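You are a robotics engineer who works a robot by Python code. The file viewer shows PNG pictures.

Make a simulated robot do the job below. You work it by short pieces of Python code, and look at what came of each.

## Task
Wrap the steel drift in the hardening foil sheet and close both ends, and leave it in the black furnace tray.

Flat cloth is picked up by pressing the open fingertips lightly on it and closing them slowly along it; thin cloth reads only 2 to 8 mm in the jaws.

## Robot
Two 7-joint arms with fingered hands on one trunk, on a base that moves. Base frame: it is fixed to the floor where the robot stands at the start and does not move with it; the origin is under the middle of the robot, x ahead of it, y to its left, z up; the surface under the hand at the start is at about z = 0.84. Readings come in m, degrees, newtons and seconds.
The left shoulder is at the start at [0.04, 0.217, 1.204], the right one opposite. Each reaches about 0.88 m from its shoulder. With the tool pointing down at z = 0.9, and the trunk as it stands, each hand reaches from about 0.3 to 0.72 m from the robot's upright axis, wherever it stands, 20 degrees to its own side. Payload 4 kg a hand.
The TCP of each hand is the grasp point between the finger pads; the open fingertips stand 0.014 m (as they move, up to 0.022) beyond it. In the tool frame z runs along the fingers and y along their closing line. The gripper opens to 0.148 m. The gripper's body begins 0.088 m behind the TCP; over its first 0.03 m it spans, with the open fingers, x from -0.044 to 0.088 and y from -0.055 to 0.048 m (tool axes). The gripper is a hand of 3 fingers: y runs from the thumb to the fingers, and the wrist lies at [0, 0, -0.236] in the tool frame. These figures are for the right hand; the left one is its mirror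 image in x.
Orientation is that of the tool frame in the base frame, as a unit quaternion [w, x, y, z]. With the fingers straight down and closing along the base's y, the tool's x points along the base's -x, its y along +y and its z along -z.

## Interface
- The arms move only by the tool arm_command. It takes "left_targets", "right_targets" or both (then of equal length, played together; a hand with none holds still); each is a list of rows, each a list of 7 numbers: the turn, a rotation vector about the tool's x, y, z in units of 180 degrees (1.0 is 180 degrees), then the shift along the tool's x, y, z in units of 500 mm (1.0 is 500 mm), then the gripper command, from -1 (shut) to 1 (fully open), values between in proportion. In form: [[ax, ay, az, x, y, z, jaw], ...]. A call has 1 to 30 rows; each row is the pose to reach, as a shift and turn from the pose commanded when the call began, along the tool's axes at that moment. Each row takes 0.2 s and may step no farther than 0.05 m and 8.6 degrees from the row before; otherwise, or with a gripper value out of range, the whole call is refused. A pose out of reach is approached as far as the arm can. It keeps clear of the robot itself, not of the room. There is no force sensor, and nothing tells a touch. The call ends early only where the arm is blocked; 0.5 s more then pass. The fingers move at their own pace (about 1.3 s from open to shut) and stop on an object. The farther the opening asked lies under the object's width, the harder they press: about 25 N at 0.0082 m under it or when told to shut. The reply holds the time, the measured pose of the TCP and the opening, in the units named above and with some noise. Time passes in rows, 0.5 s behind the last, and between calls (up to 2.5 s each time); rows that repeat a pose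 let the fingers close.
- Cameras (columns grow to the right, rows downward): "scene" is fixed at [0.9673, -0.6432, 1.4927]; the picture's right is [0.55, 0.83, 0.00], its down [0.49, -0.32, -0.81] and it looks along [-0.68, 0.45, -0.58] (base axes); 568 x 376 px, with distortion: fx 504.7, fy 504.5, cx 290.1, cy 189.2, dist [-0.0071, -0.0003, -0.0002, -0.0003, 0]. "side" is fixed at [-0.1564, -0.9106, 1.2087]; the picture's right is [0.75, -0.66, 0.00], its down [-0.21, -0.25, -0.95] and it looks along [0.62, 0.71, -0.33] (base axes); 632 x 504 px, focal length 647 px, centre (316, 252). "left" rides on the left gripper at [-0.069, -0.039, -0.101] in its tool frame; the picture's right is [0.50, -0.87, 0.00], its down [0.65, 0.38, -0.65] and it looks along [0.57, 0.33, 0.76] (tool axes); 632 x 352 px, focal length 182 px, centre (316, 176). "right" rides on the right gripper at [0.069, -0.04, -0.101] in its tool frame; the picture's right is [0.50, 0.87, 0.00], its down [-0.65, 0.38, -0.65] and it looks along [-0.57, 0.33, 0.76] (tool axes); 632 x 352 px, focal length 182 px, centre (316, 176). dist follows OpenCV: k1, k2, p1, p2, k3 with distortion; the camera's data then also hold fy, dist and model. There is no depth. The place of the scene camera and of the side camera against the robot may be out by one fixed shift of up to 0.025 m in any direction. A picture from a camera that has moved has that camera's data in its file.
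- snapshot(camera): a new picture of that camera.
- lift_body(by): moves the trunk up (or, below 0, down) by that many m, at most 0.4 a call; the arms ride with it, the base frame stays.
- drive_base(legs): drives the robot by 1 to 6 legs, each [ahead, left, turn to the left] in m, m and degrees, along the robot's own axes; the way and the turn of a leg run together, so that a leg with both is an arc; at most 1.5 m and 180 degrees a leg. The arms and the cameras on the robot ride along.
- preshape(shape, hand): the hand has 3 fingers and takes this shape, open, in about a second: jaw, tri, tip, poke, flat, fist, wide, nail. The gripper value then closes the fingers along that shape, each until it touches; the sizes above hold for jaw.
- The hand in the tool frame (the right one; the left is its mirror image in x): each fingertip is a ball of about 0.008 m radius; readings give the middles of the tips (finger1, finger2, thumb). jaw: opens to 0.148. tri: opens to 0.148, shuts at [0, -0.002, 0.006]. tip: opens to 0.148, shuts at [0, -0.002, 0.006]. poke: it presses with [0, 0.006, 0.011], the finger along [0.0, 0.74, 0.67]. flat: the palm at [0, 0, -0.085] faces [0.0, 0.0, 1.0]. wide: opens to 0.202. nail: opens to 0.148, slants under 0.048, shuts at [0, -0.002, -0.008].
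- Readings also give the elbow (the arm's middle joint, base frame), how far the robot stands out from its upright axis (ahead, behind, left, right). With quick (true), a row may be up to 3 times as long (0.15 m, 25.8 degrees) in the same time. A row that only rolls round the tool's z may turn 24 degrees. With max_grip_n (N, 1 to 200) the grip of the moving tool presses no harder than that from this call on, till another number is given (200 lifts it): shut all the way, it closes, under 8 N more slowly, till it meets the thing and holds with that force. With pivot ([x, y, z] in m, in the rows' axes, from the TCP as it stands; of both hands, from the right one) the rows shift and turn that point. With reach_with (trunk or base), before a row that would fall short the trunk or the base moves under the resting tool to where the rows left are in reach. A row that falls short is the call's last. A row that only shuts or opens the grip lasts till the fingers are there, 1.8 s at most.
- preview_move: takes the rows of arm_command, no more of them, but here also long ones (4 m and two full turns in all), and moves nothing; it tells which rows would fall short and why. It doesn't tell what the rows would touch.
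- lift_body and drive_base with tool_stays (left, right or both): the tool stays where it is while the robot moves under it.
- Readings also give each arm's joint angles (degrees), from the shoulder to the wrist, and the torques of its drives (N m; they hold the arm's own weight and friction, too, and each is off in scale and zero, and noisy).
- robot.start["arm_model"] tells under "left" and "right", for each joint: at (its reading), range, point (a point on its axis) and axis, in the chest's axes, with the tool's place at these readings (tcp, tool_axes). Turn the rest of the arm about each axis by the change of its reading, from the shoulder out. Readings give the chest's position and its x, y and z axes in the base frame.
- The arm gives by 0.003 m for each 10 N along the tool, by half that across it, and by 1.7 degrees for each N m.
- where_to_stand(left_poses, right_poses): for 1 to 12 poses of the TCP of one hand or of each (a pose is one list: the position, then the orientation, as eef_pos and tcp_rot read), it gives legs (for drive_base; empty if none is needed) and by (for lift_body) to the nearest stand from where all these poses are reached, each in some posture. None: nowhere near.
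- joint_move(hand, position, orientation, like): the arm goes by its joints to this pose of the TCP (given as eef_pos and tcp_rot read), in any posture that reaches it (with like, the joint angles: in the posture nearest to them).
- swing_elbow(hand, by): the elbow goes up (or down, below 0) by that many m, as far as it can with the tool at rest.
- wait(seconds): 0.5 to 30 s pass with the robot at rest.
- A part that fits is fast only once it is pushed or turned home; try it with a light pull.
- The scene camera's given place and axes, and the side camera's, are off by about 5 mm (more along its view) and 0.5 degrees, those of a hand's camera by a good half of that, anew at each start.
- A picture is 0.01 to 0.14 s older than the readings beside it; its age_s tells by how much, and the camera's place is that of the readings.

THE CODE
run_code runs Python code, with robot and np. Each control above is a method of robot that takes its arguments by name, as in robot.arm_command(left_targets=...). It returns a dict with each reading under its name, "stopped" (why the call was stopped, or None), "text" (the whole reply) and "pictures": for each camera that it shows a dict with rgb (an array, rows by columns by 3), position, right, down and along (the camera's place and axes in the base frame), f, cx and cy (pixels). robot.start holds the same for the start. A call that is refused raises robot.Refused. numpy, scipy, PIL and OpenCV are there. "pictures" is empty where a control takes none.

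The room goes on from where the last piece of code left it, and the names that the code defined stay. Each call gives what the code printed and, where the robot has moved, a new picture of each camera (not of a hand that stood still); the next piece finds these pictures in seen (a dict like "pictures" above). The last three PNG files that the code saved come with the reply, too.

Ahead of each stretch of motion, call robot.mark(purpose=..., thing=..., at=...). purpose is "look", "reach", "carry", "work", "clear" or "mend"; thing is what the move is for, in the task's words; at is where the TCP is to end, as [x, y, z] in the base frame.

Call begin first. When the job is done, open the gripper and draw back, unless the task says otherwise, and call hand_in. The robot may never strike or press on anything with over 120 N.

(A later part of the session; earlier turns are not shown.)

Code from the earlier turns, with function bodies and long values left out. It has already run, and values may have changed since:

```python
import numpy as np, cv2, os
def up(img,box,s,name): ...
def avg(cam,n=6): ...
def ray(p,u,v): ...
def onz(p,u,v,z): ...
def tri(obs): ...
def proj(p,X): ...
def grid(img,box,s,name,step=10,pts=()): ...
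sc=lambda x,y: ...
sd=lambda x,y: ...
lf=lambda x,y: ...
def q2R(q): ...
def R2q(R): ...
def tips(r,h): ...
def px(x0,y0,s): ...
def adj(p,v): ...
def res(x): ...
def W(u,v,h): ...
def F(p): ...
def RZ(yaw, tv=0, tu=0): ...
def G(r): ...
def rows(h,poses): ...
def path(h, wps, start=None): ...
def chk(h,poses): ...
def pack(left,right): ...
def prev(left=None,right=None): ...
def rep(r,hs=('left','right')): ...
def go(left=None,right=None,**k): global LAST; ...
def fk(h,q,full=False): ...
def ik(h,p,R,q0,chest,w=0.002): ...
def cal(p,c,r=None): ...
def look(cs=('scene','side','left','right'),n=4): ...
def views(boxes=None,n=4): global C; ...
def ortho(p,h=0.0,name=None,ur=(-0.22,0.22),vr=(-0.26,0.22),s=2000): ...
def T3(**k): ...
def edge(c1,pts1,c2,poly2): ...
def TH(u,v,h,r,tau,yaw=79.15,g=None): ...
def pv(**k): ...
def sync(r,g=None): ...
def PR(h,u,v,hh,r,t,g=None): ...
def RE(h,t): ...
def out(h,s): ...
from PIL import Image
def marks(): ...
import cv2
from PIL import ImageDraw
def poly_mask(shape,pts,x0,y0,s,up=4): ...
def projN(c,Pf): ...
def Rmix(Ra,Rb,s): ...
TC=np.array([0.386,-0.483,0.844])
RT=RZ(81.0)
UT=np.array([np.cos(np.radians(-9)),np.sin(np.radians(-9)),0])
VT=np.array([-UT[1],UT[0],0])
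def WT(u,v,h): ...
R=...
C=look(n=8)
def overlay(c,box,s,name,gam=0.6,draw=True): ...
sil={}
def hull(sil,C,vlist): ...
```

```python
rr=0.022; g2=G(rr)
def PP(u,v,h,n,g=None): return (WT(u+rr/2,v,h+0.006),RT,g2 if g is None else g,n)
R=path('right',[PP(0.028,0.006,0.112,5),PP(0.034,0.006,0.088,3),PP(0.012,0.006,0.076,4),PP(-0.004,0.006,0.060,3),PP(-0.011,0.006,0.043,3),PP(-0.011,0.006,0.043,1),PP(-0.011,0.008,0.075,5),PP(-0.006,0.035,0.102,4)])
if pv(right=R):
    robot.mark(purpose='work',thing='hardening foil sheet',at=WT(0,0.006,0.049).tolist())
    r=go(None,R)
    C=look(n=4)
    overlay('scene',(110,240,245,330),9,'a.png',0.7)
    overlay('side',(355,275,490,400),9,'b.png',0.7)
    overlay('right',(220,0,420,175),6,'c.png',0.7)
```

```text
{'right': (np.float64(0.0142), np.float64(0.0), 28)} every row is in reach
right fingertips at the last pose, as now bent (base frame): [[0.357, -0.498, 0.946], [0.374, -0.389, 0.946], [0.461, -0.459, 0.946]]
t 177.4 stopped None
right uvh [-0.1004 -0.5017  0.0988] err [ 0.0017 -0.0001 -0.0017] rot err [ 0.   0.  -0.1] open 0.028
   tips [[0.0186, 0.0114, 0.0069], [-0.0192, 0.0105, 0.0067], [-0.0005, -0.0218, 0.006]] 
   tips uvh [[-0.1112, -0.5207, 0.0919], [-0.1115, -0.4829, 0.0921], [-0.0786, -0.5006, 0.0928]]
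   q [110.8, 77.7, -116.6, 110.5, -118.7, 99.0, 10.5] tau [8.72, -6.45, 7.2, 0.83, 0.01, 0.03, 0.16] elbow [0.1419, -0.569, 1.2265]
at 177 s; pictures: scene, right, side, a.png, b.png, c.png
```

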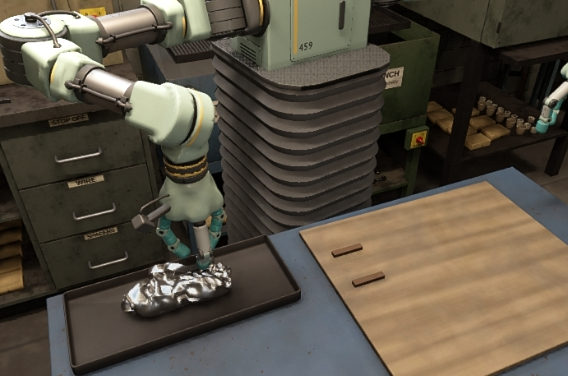

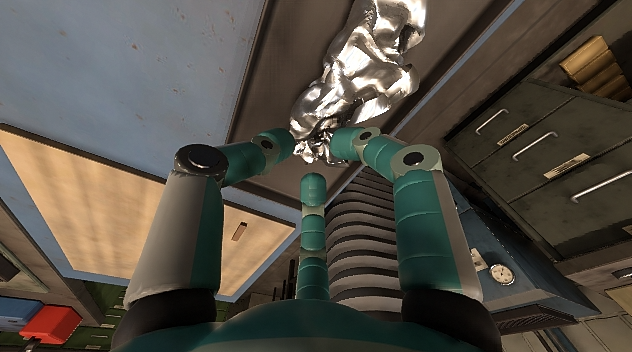

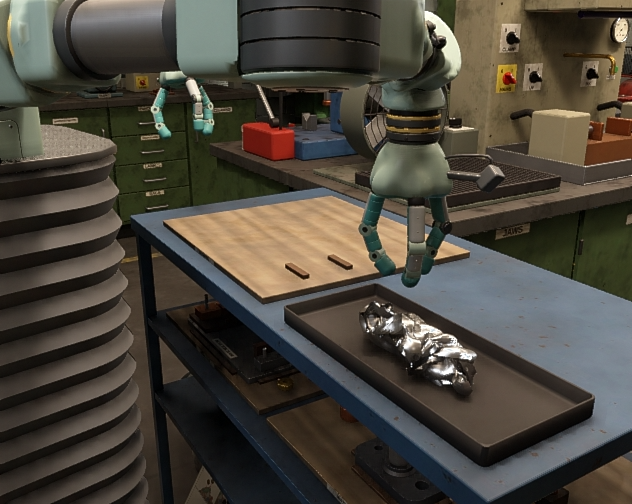

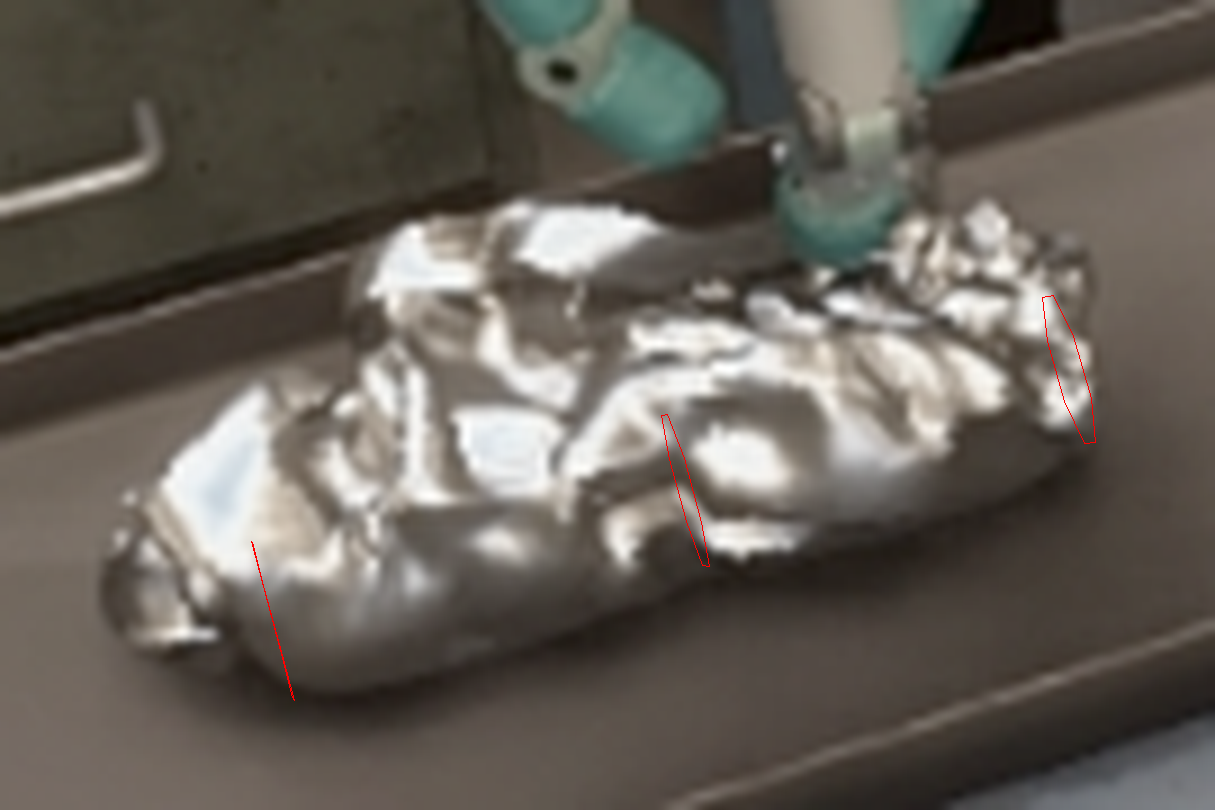

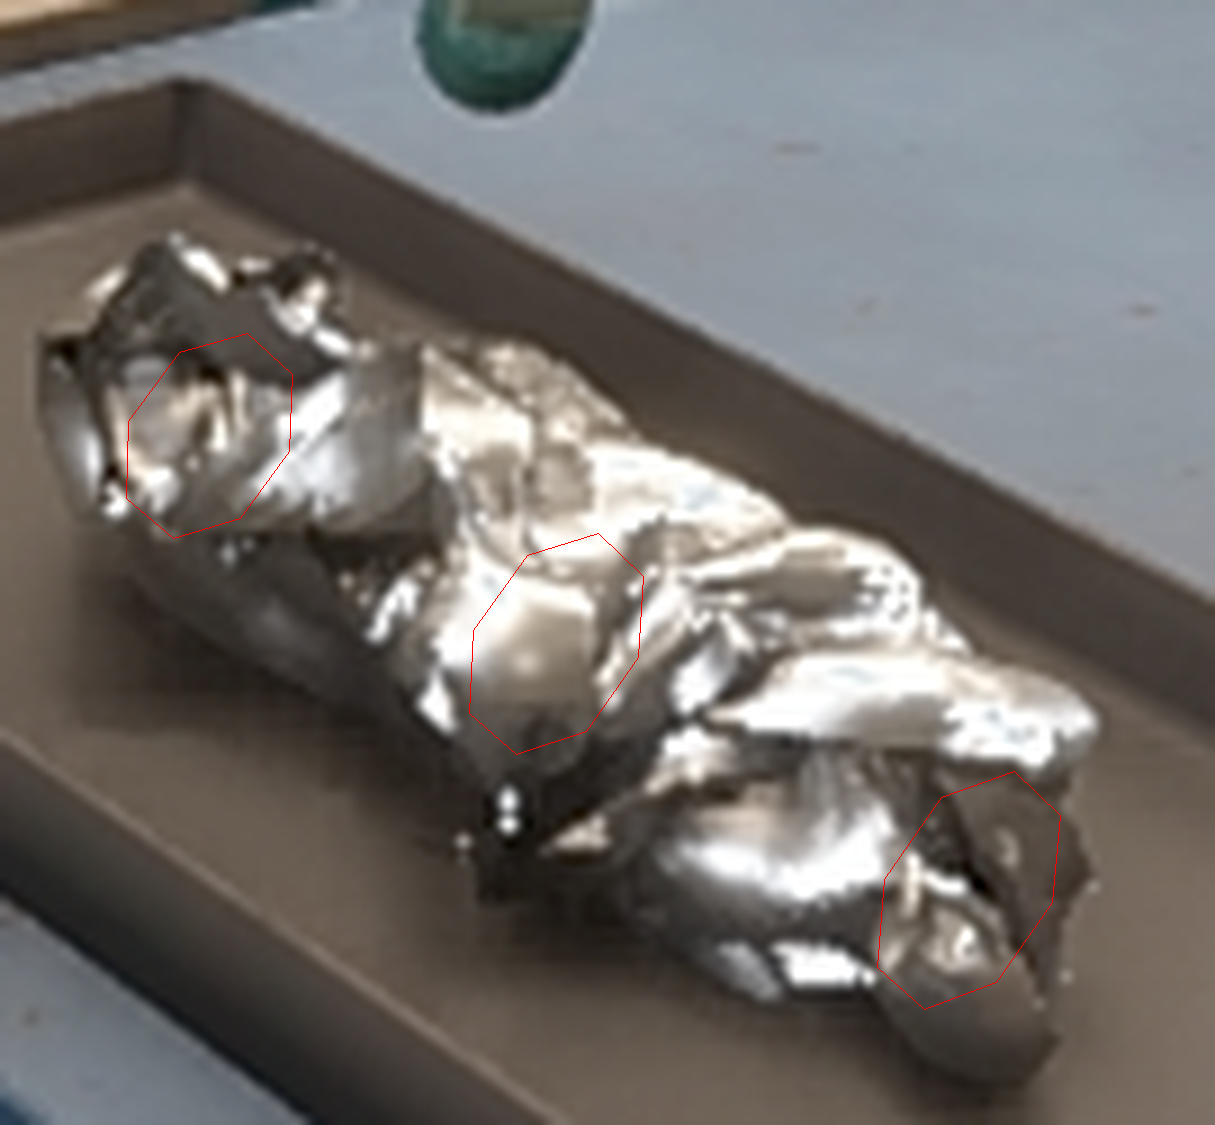

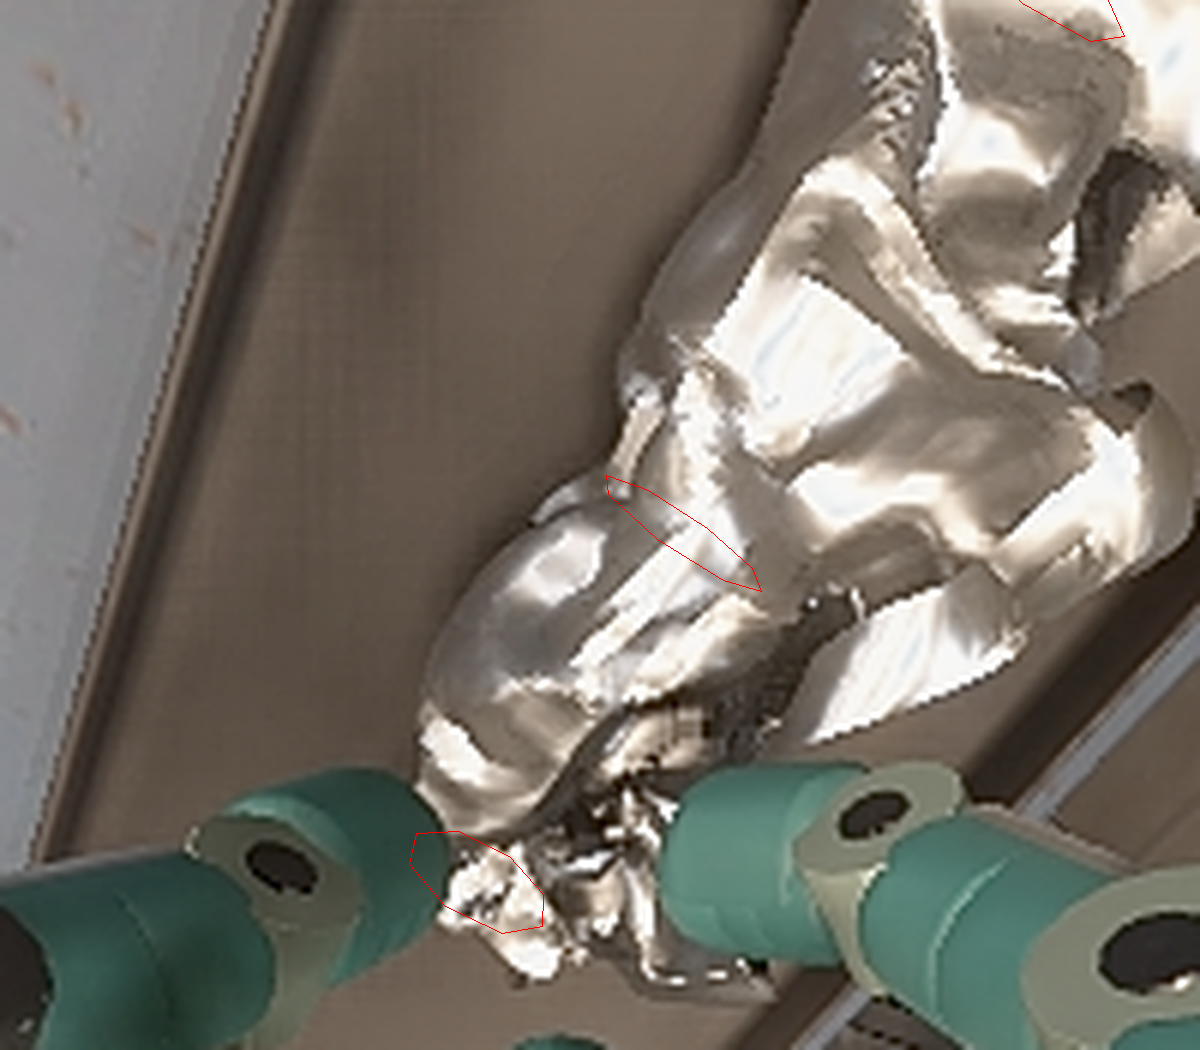

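```python
S0=robot.start['pictures']
print(S0.keys())
a=Image.fromarray((255*(S0['side']['rgb']/255.)**0.7).astype(np.uint8)).crop((265,225,385,305)).resize((1200,800),Image.LANCZOS); a.save('a.png')
C=look(n=12)
overlay('side',(435,335,490,400),18,'b.png',0.6,draw=False)
overlay('scene',(112,275,162,325),20,'c.png',0.6,draw=False)
```

```text
dict_keys(['scene', 'right', 'left', 'side'])
at 177 s; pictures: a.png, b.png, c.png
```

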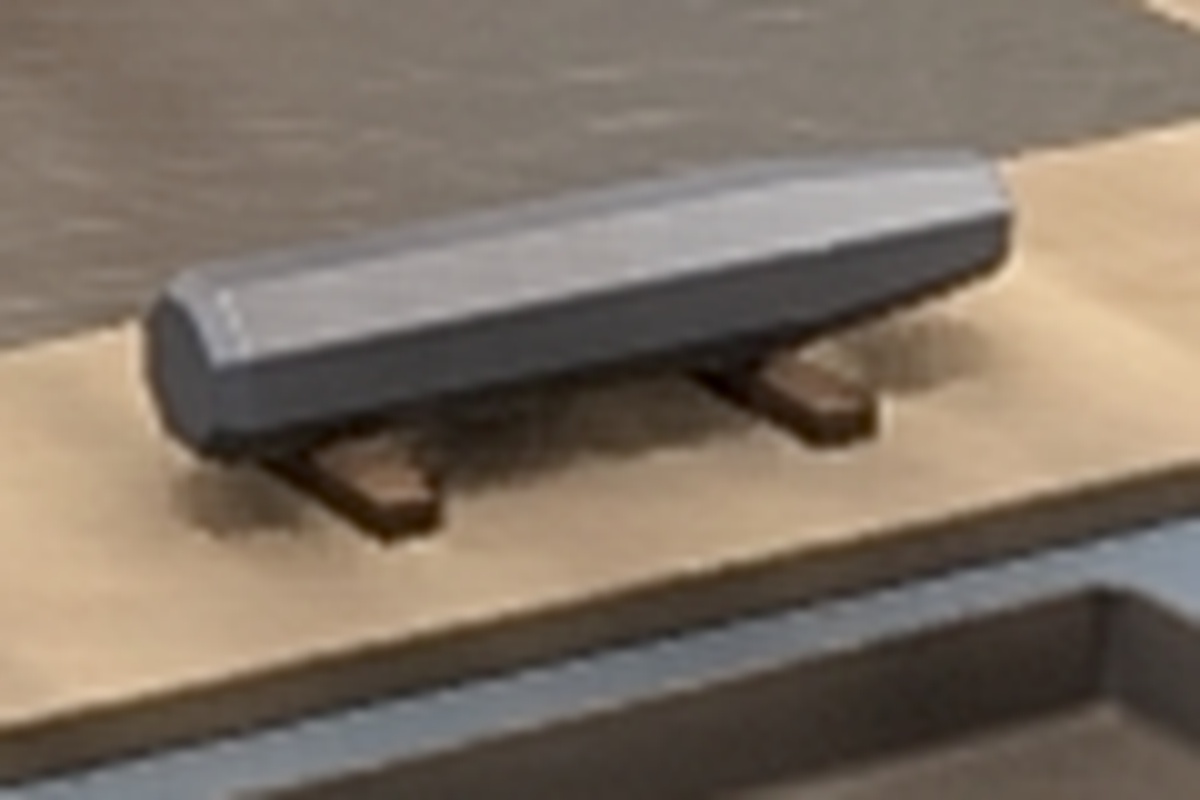

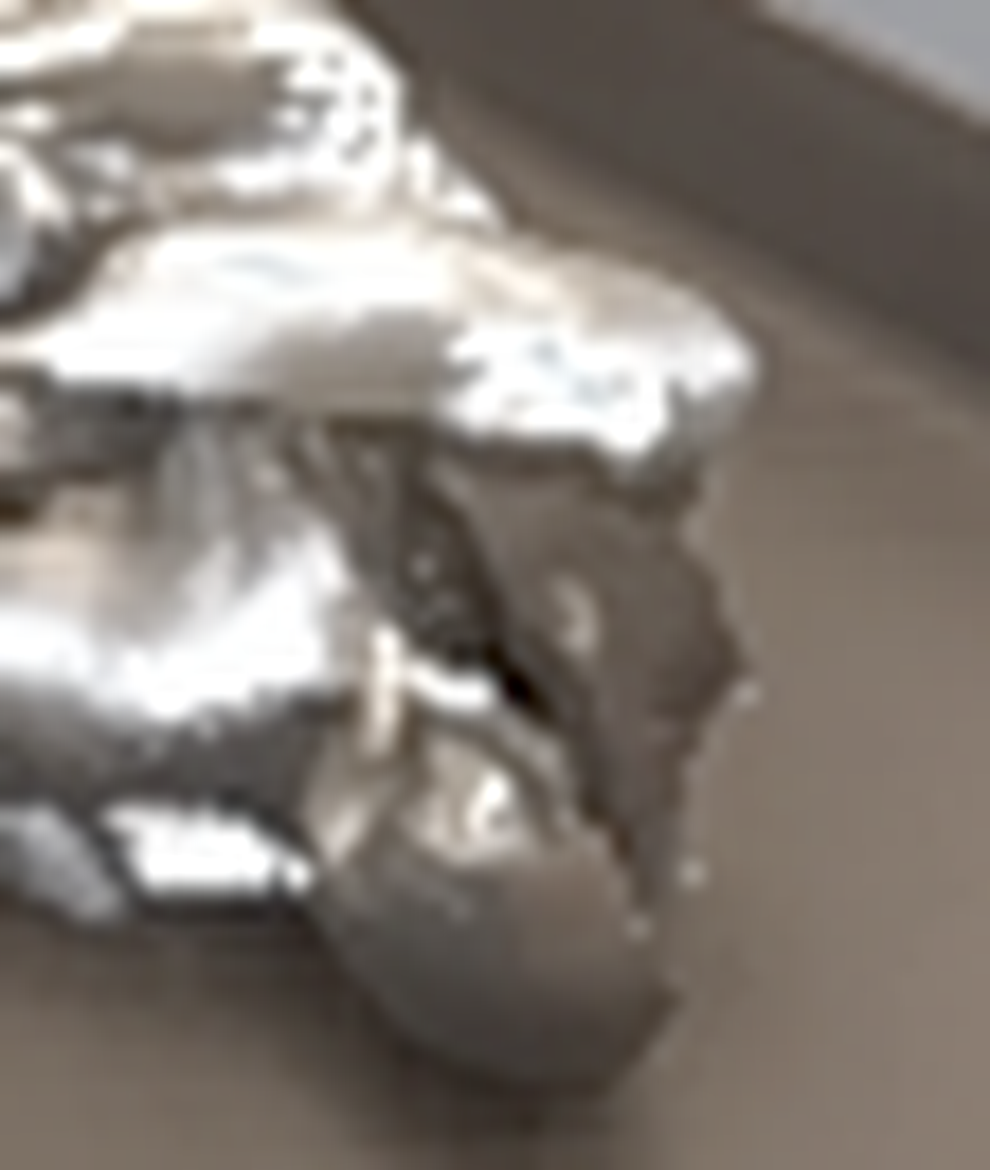

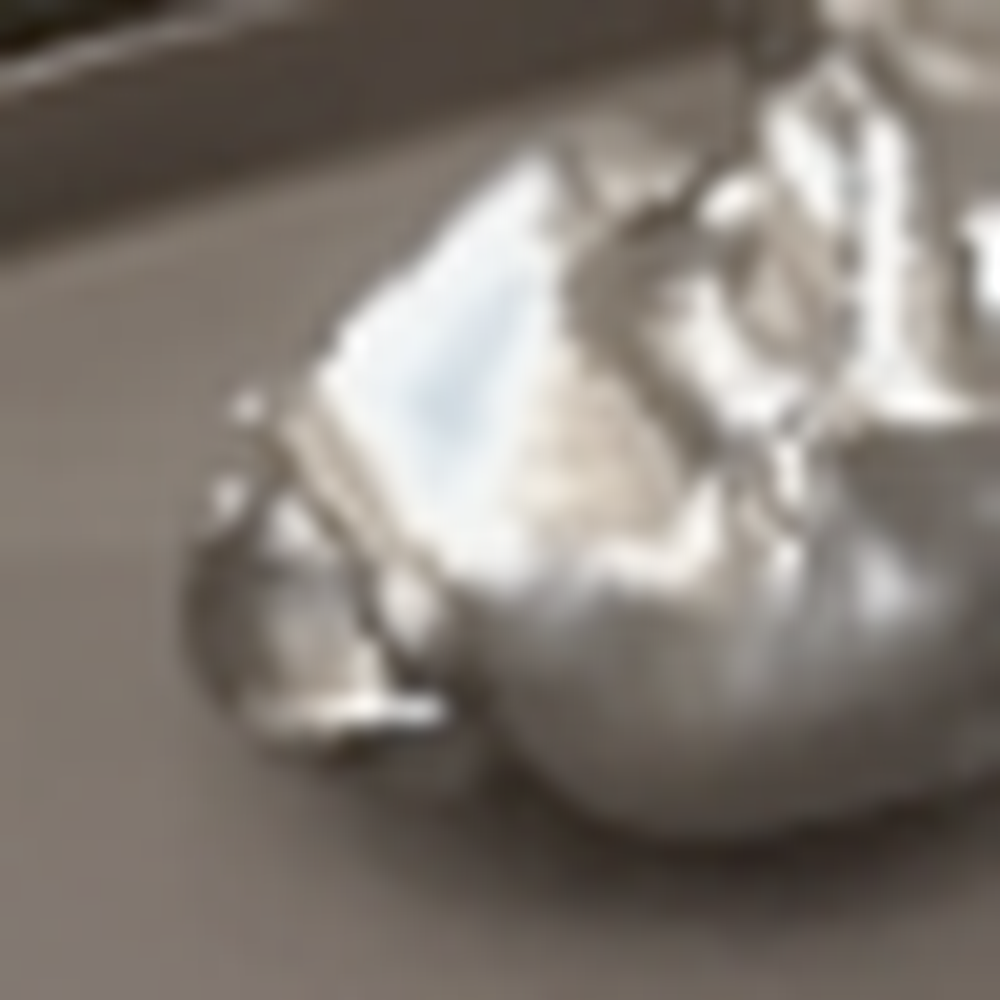

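```python
g3=G(0.014); RT2=RZ(81.0,0,20)
R=path('right',[(WT(-0.004,0.062,0.085),RT,g3,3),(WT(-0.006,0.055,0.047),RT,g3,5),(WT(-0.006,0.055,0.047),RT,g3,1),(WT(-0.006,0.052,0.082),RT,g3,4),(WT(-0.002,-0.015,0.097),Rmix(RT,RT2,0.5),g3,4),(WT(0.003,-0.082,0.085),RT2,g3,4),(WT(0.0,-0.072,0.046),RT2,g3,6),(WT(0.0,-0.072,0.046),RT2,g3,1)])
if pv(right=R):
    robot.mark(purpose='work',thing='hardening foil sheet',at=WT(0,-0.072,0.046).tolist())
    r=go(None,R)
    C=look(n=4)
    overlay('scene',(110,240,245,330),9,'a.png',0.7,False)
    overlay('side',(355,275,490,400),9,'b.png',0.7,False)
    overlay('right',(200,40,440,240),5,'c.png',0.7,False)
```

```text
{'right': (np.float64(0.0222), np.float64(2.5), 28)} every row is in reach
right fingertips at the last pose, as now bent (base frame): [[0.363, -0.567, 0.877], [0.368, -0.532, 0.89], [0.398, -0.555, 0.884]]
t 183.1 stopped None
right uvh [-0.1022 -0.6083  0.0378] err [ 0.0016  0.0005 -0.0007] rot err [ 0.1 -0.2  0.1] open 0.0121
   tips [[0.0117, 0.0066, 0.0055], [-0.0114, 0.0068, 0.0059], [-0.0004, -0.013, 0.0066]] 
   tips uvh [[-0.1084, -0.6176, 0.0285], [-0.1094, -0.5958, 0.0361], [-0.0892, -0.6052, 0.0319]]
   q [98.3, 85.8, -116.7, 81.5, -89.5, 83.8, -27.3] tau [5.46, -2.96, 6.21, 0.7, 0.36, 0.01, 0.13] elbow [0.0933, -0.5808, 1.1971]
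at 183 s; pictures: scene, right, side, a.png, b.png, c.png
```

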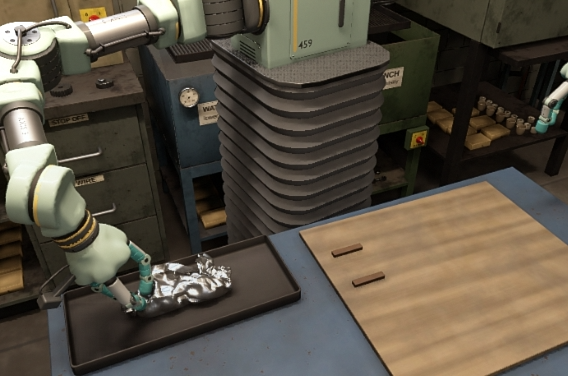

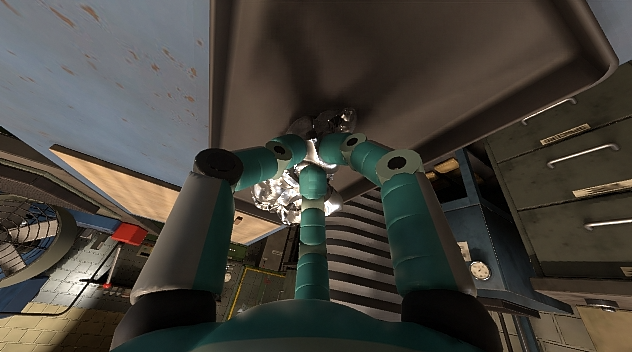

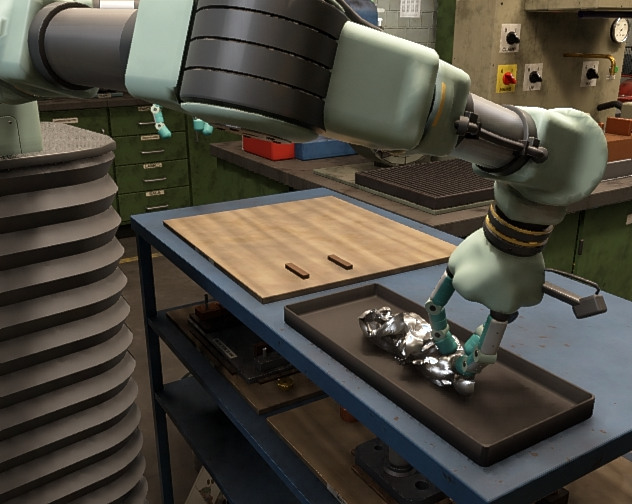

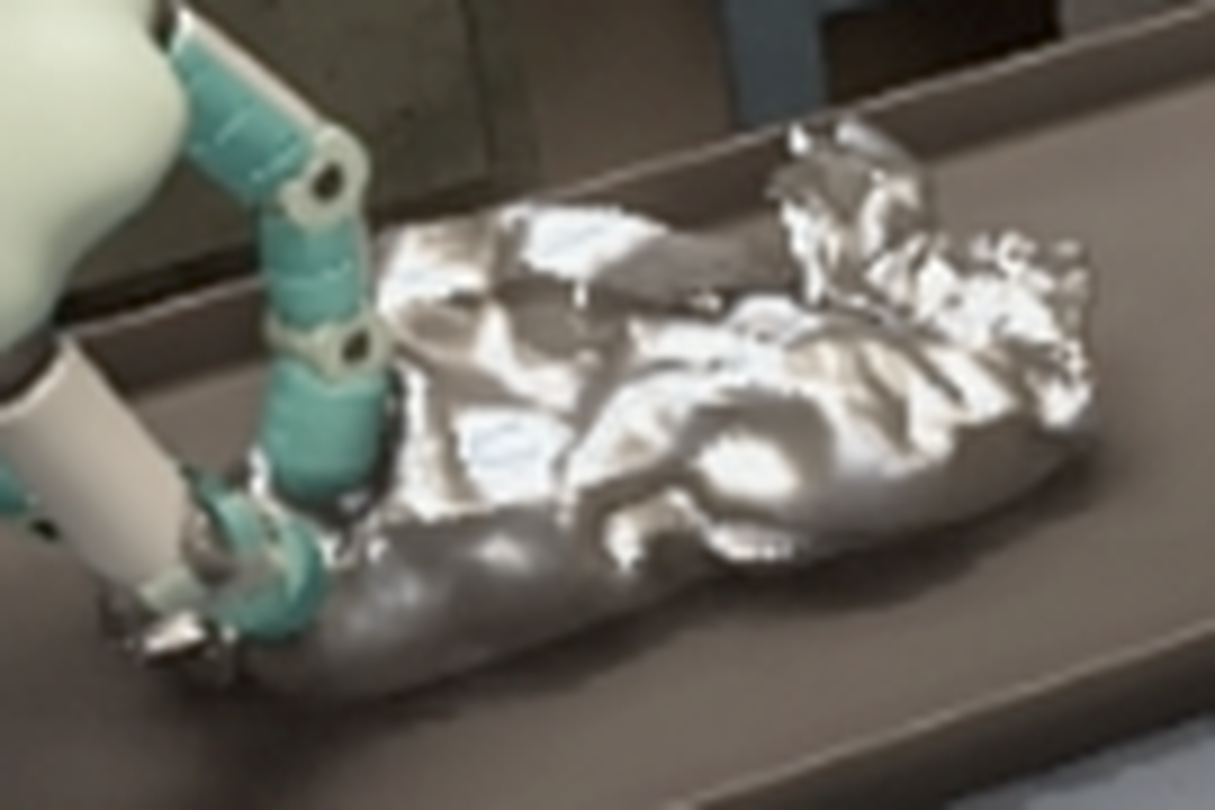

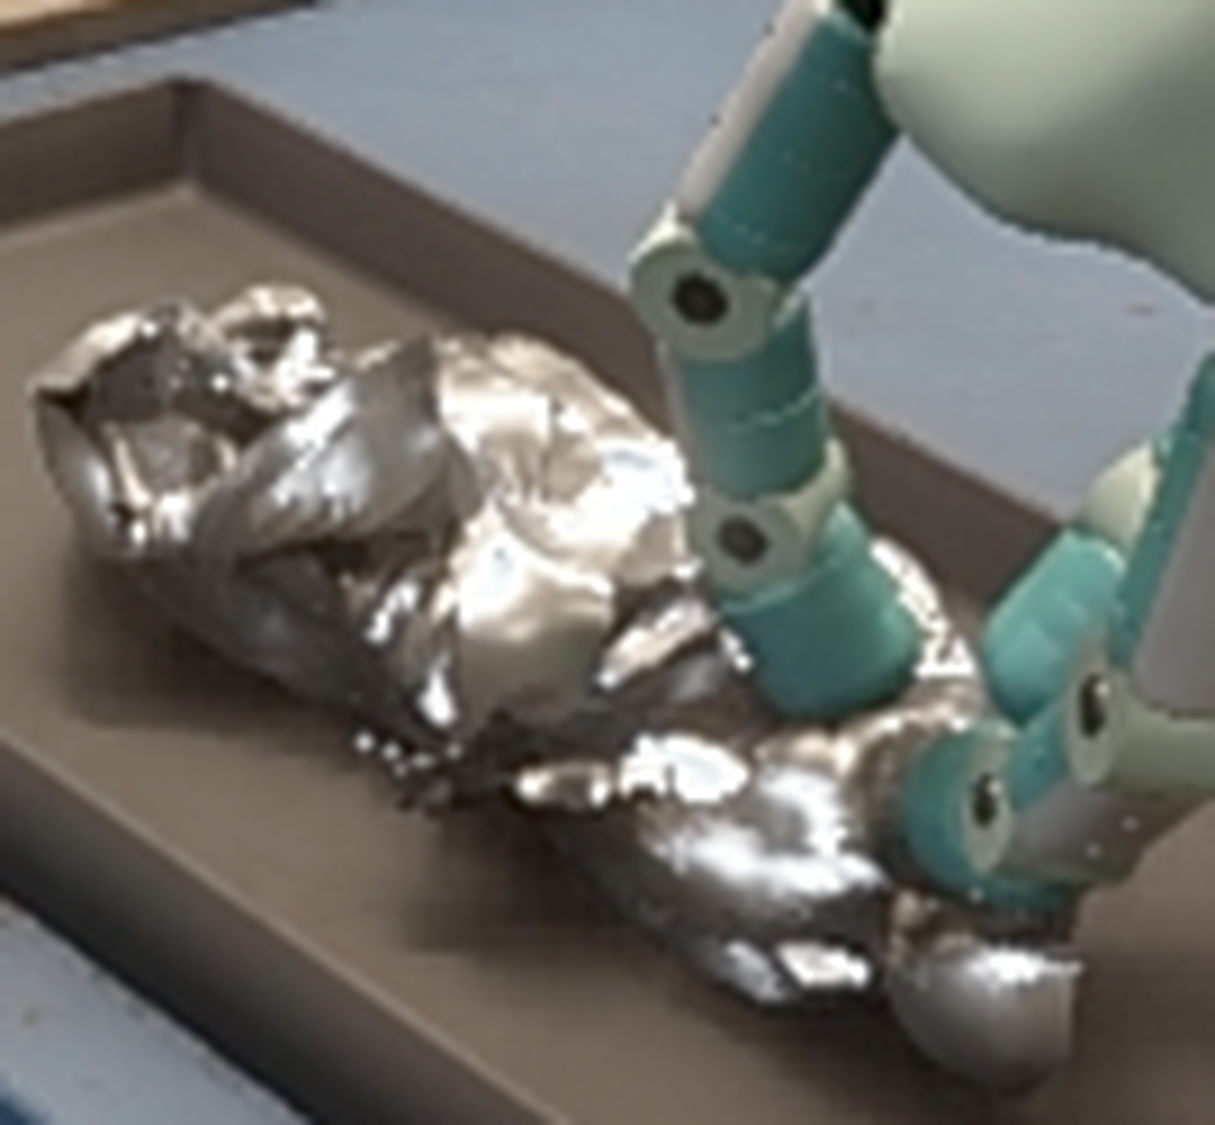

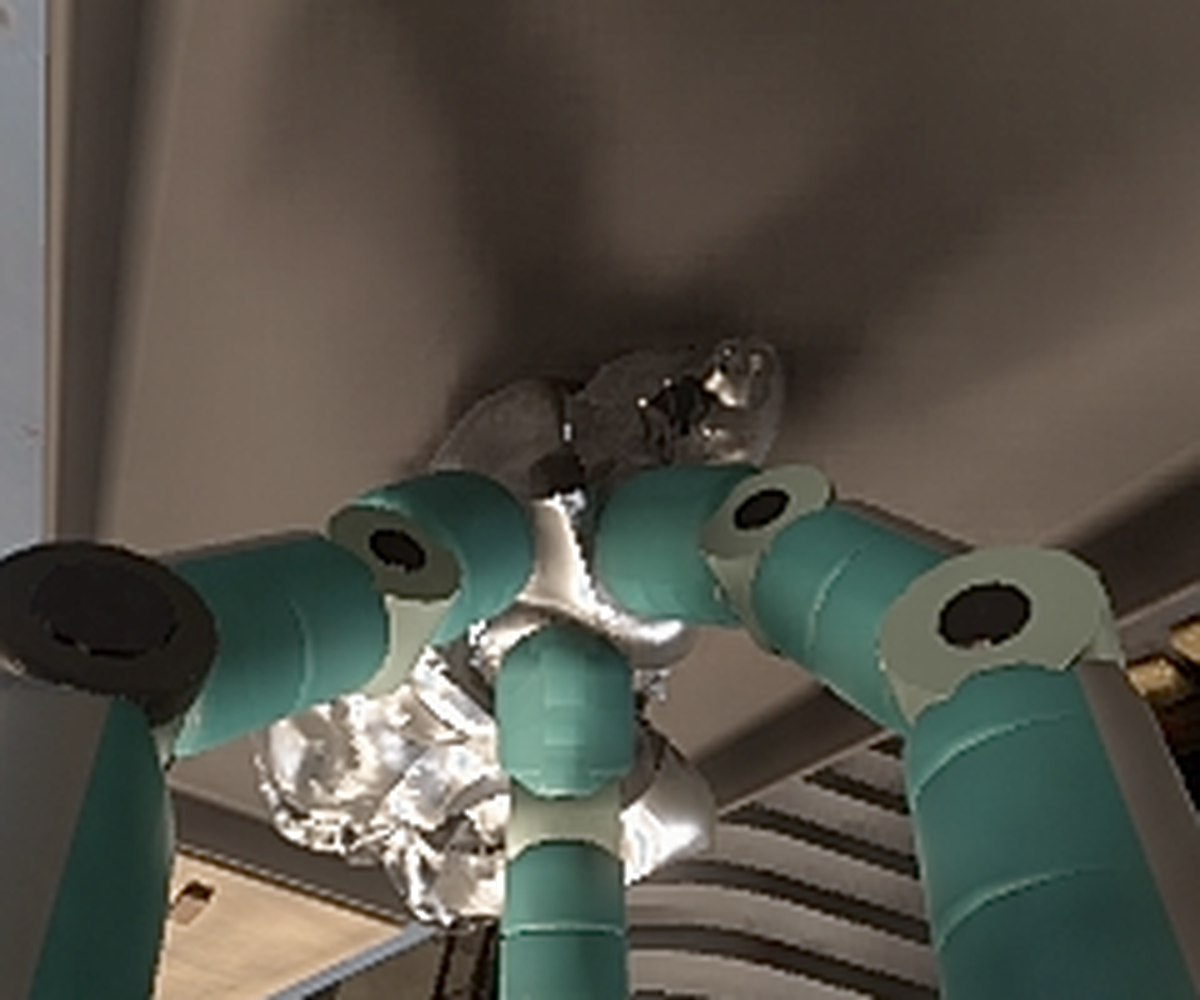

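```python
R=path('right',[(WT(0.0,-0.084,0.080),RT2,g3,5),(WT(-0.005,-0.10,0.125),Rmix(RT,RT2,0.6),G(0.045),4),(WT(-0.015,-0.11,0.19),Rmix(RT,RT2,0.2),1.0,5),(WT(-0.015,-0.11,0.19),Rmix(RT,RT2,0.2),1.0,1)])
if pv(right=R):
    robot.mark(purpose='clear',thing='wrapped steel drift',at=WT(-0.015,-0.11,0.19).tolist())
    r=go(None,R)
    C=look(n=8)
    overlay('scene',(110,240,245,330),9,'a.png',0.7,False)
    overlay('side',(350,285,490,400),9,'b.png',0.7,False)
    q=proj(C['right'],WT(0,-0.015,0.03)); x,y=int(q[0]),int(q[1])
    overlay('right',(x-55,y-55,x+55,y+55),10,'c.png',0.7,False)
```

```text
{'right': (np.float64(0.0175), np.float64(2.0), 15)} every row is in reach
right fingertips at the last pose, as now bent (base frame): [[0.346, -0.599, 1.027], [0.35, -0.576, 1.028], [0.369, -0.591, 1.028]]
t 186.7 stopped None
right uvh [-0.117  -0.6468  0.1815] err [ 0.0005  0.0007 -0.001 ] rot err [ 0.3 -0.1 -0. ] open 0.1467
   tips [[0.0708, 0.0415, 0.006], [-0.0706, 0.0403, 0.0058], [-0.0004, -0.0821, 0.0059]] 
   tips uvh [[-0.1562, -0.7182, 0.17], [-0.1595, -0.5773, 0.1809], [-0.035, -0.6433, 0.176]]
   q [113.5, 89.2, -101.6, 90.5, -129.5, 125.5, -33.0] tau [5.29, -8.32, 6.81, 0.86, 0.08, -0.01, 0.09] elbow [0.0758, -0.5794, 1.2127]
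at 187 s; pictures: scene, right, side, a.png, b.png, c.png
```

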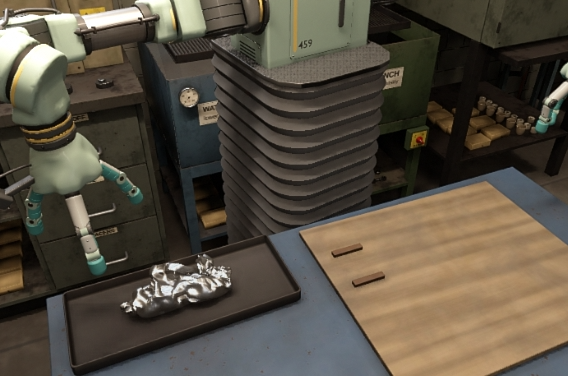

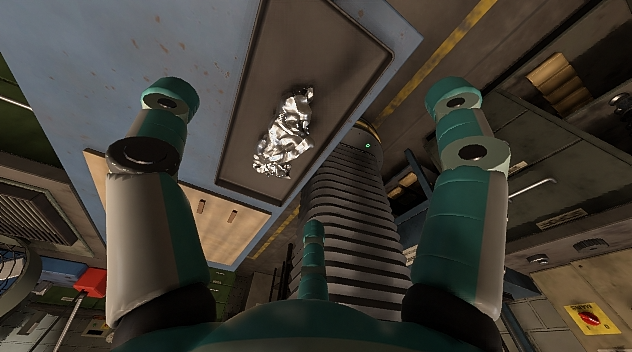

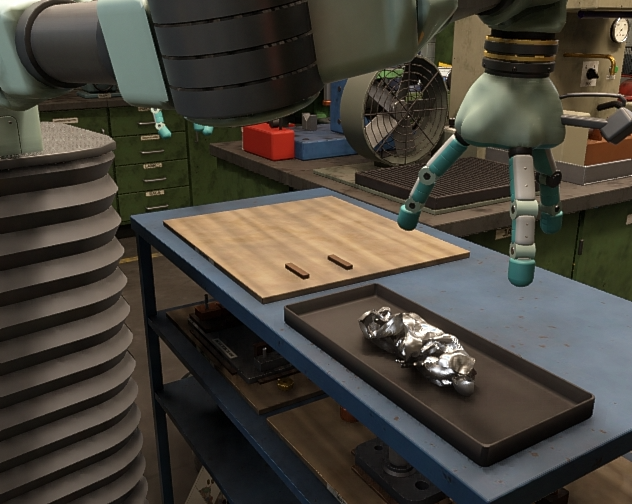

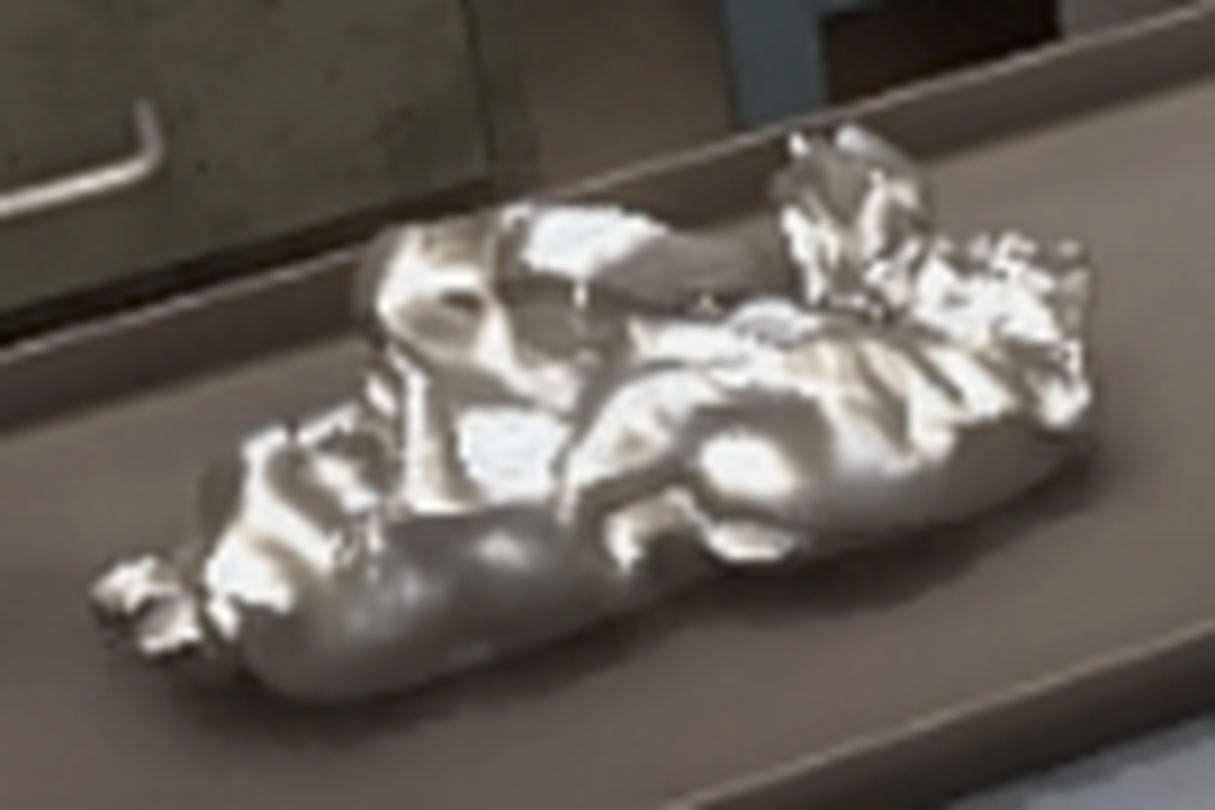

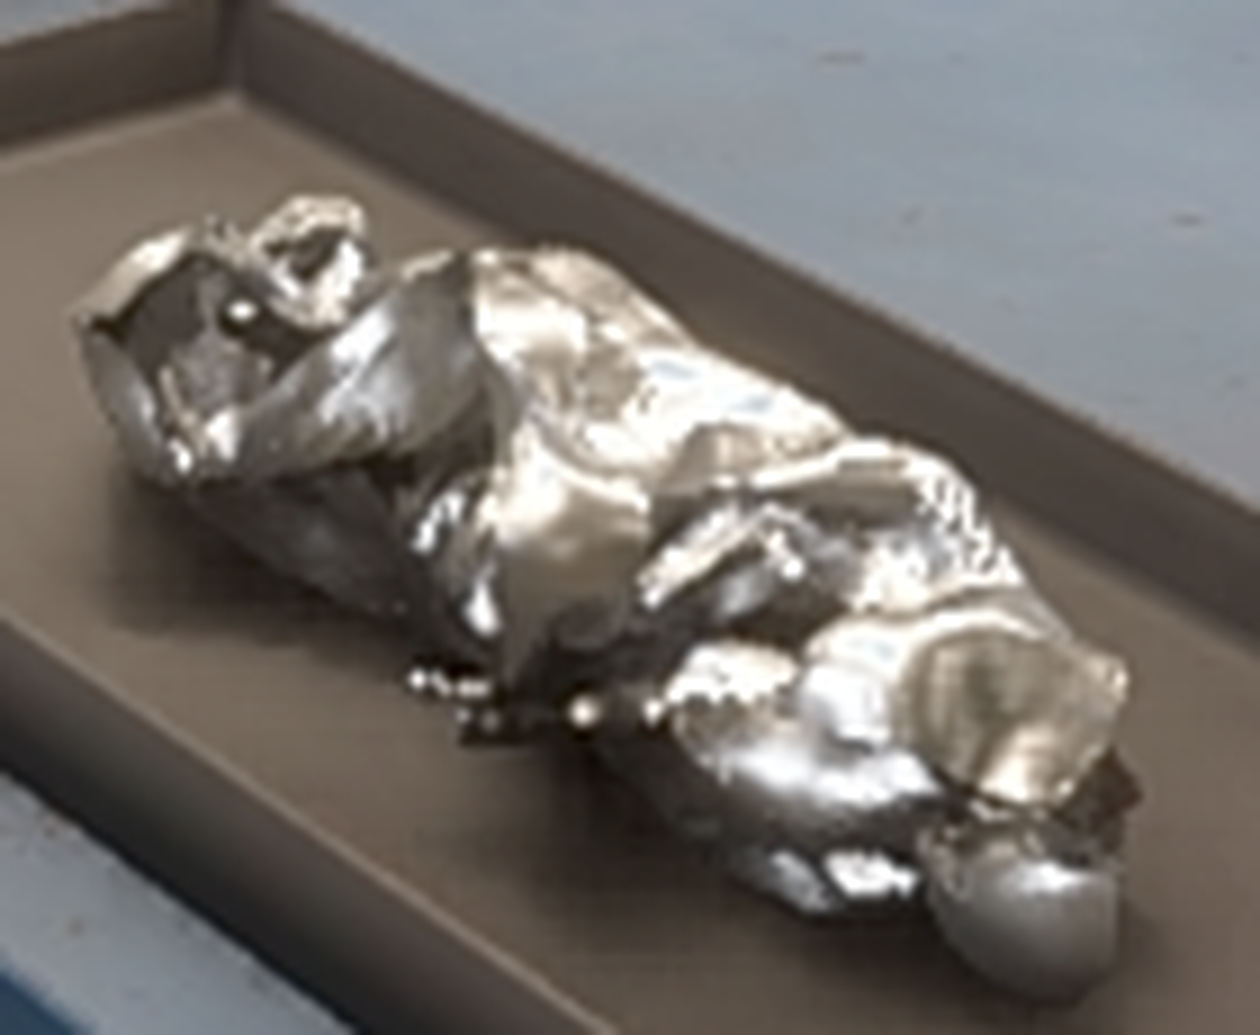

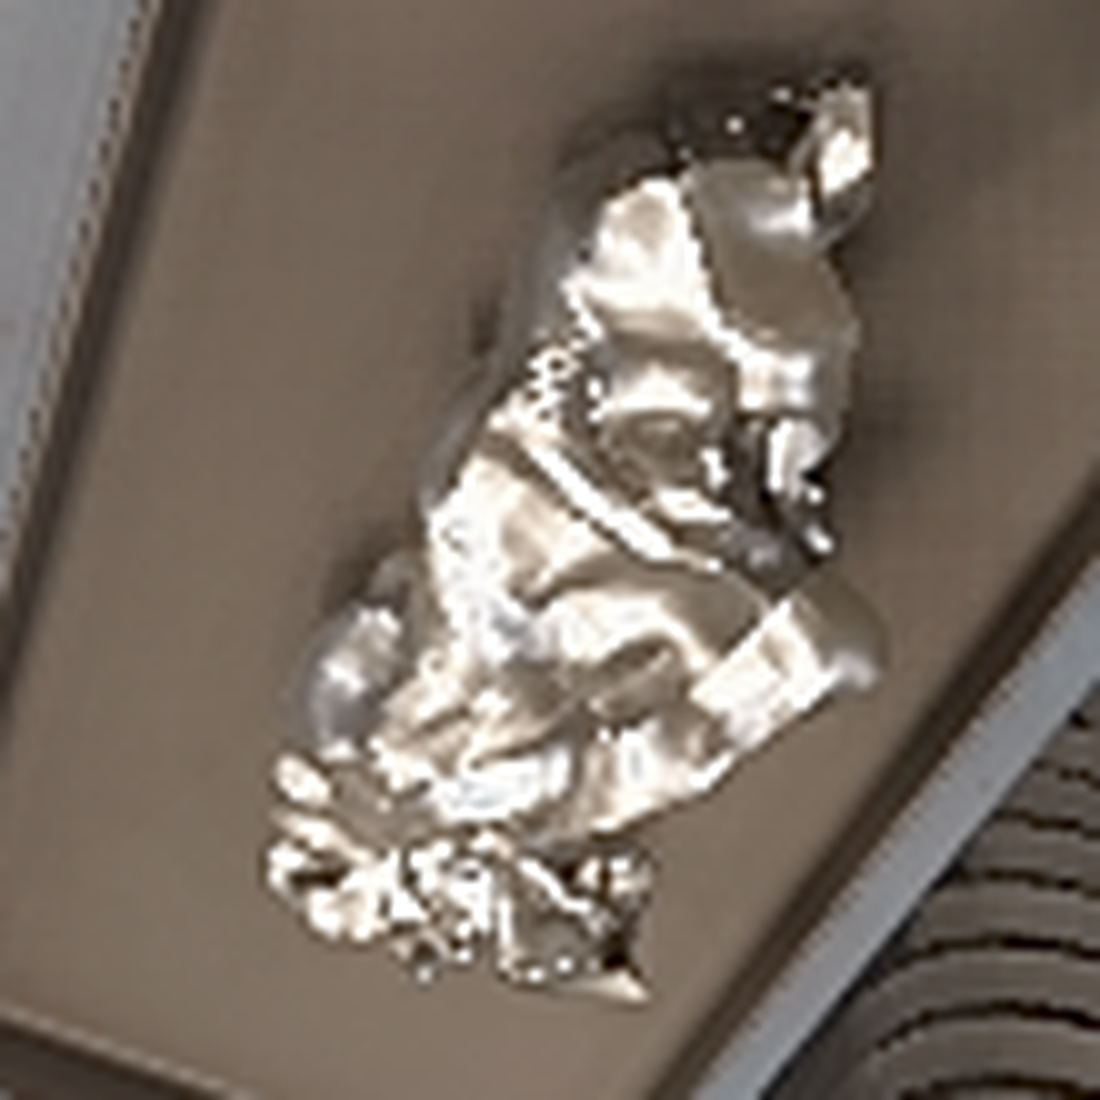

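```python
C=look(n=12)
overlay('scene',(195,245,245,305),20,'a.png',0.65,False)
d=np.abs(C['scene']['rgb'].astype(int)-S0['scene']['rgb'].astype(int)).max(2)
im=np.vstack([np.hstack([S0['scene']['rgb'],C['scene']['rgb']]),np.hstack([np.dstack([np.clip(d*3,0,255).astype(np.uint8)]*3),np.zeros_like(C['scene']['rgb'])])])
Image.fromarray(im).save('b.png')
Image.fromarray(np.hstack([S0['side']['rgb'],C['side']['rgb']])).save('c.png')
```

```text
at 187 s; pictures: a.png, b.png, c.png
```

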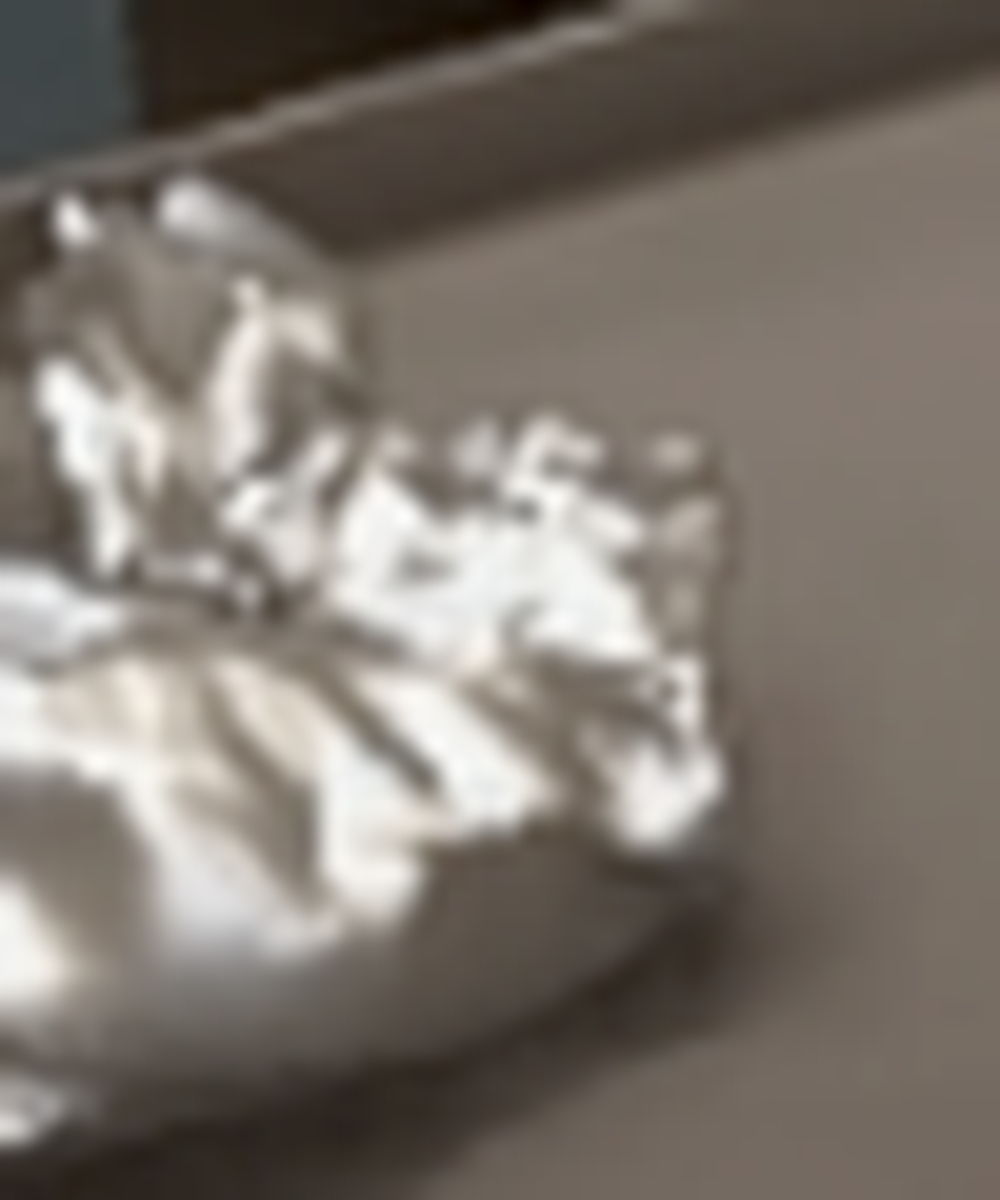

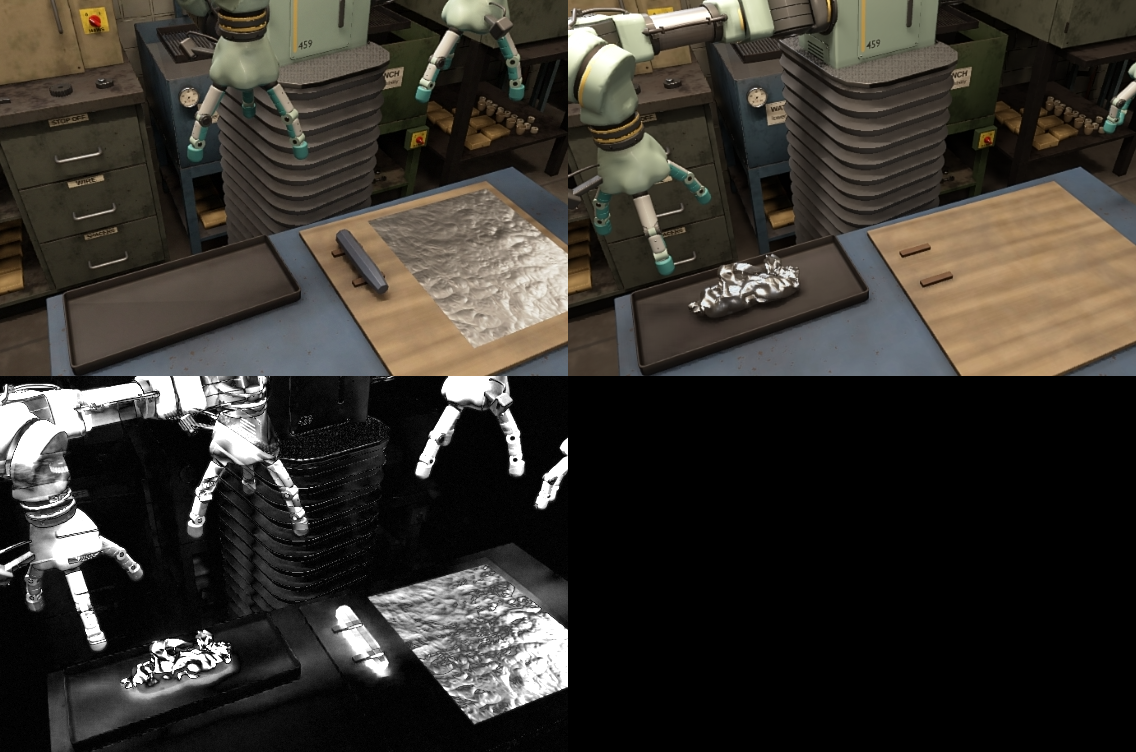

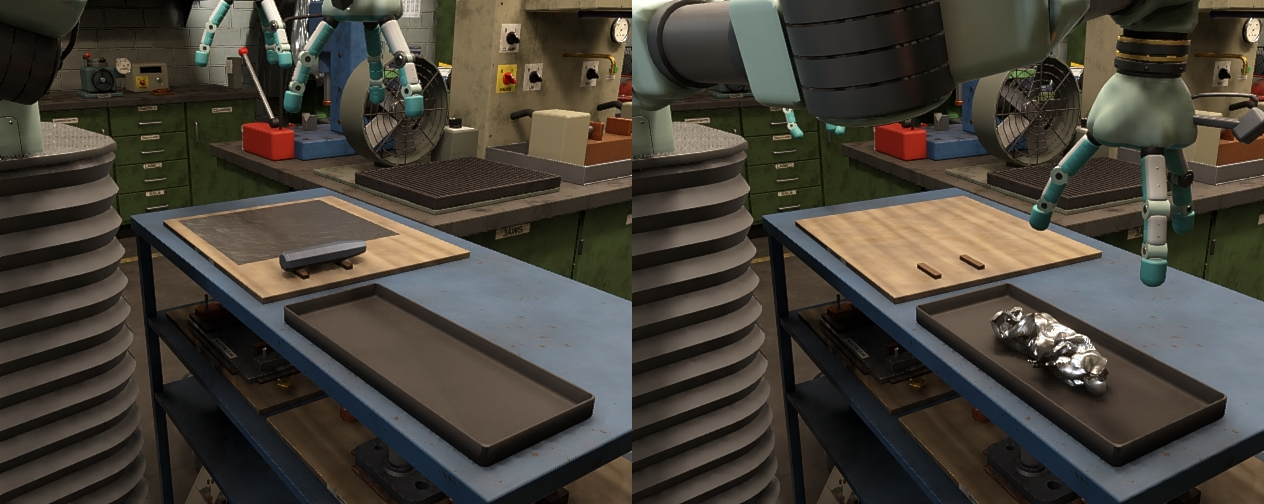

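Request:
hand_in()

```text
Handed in.
```

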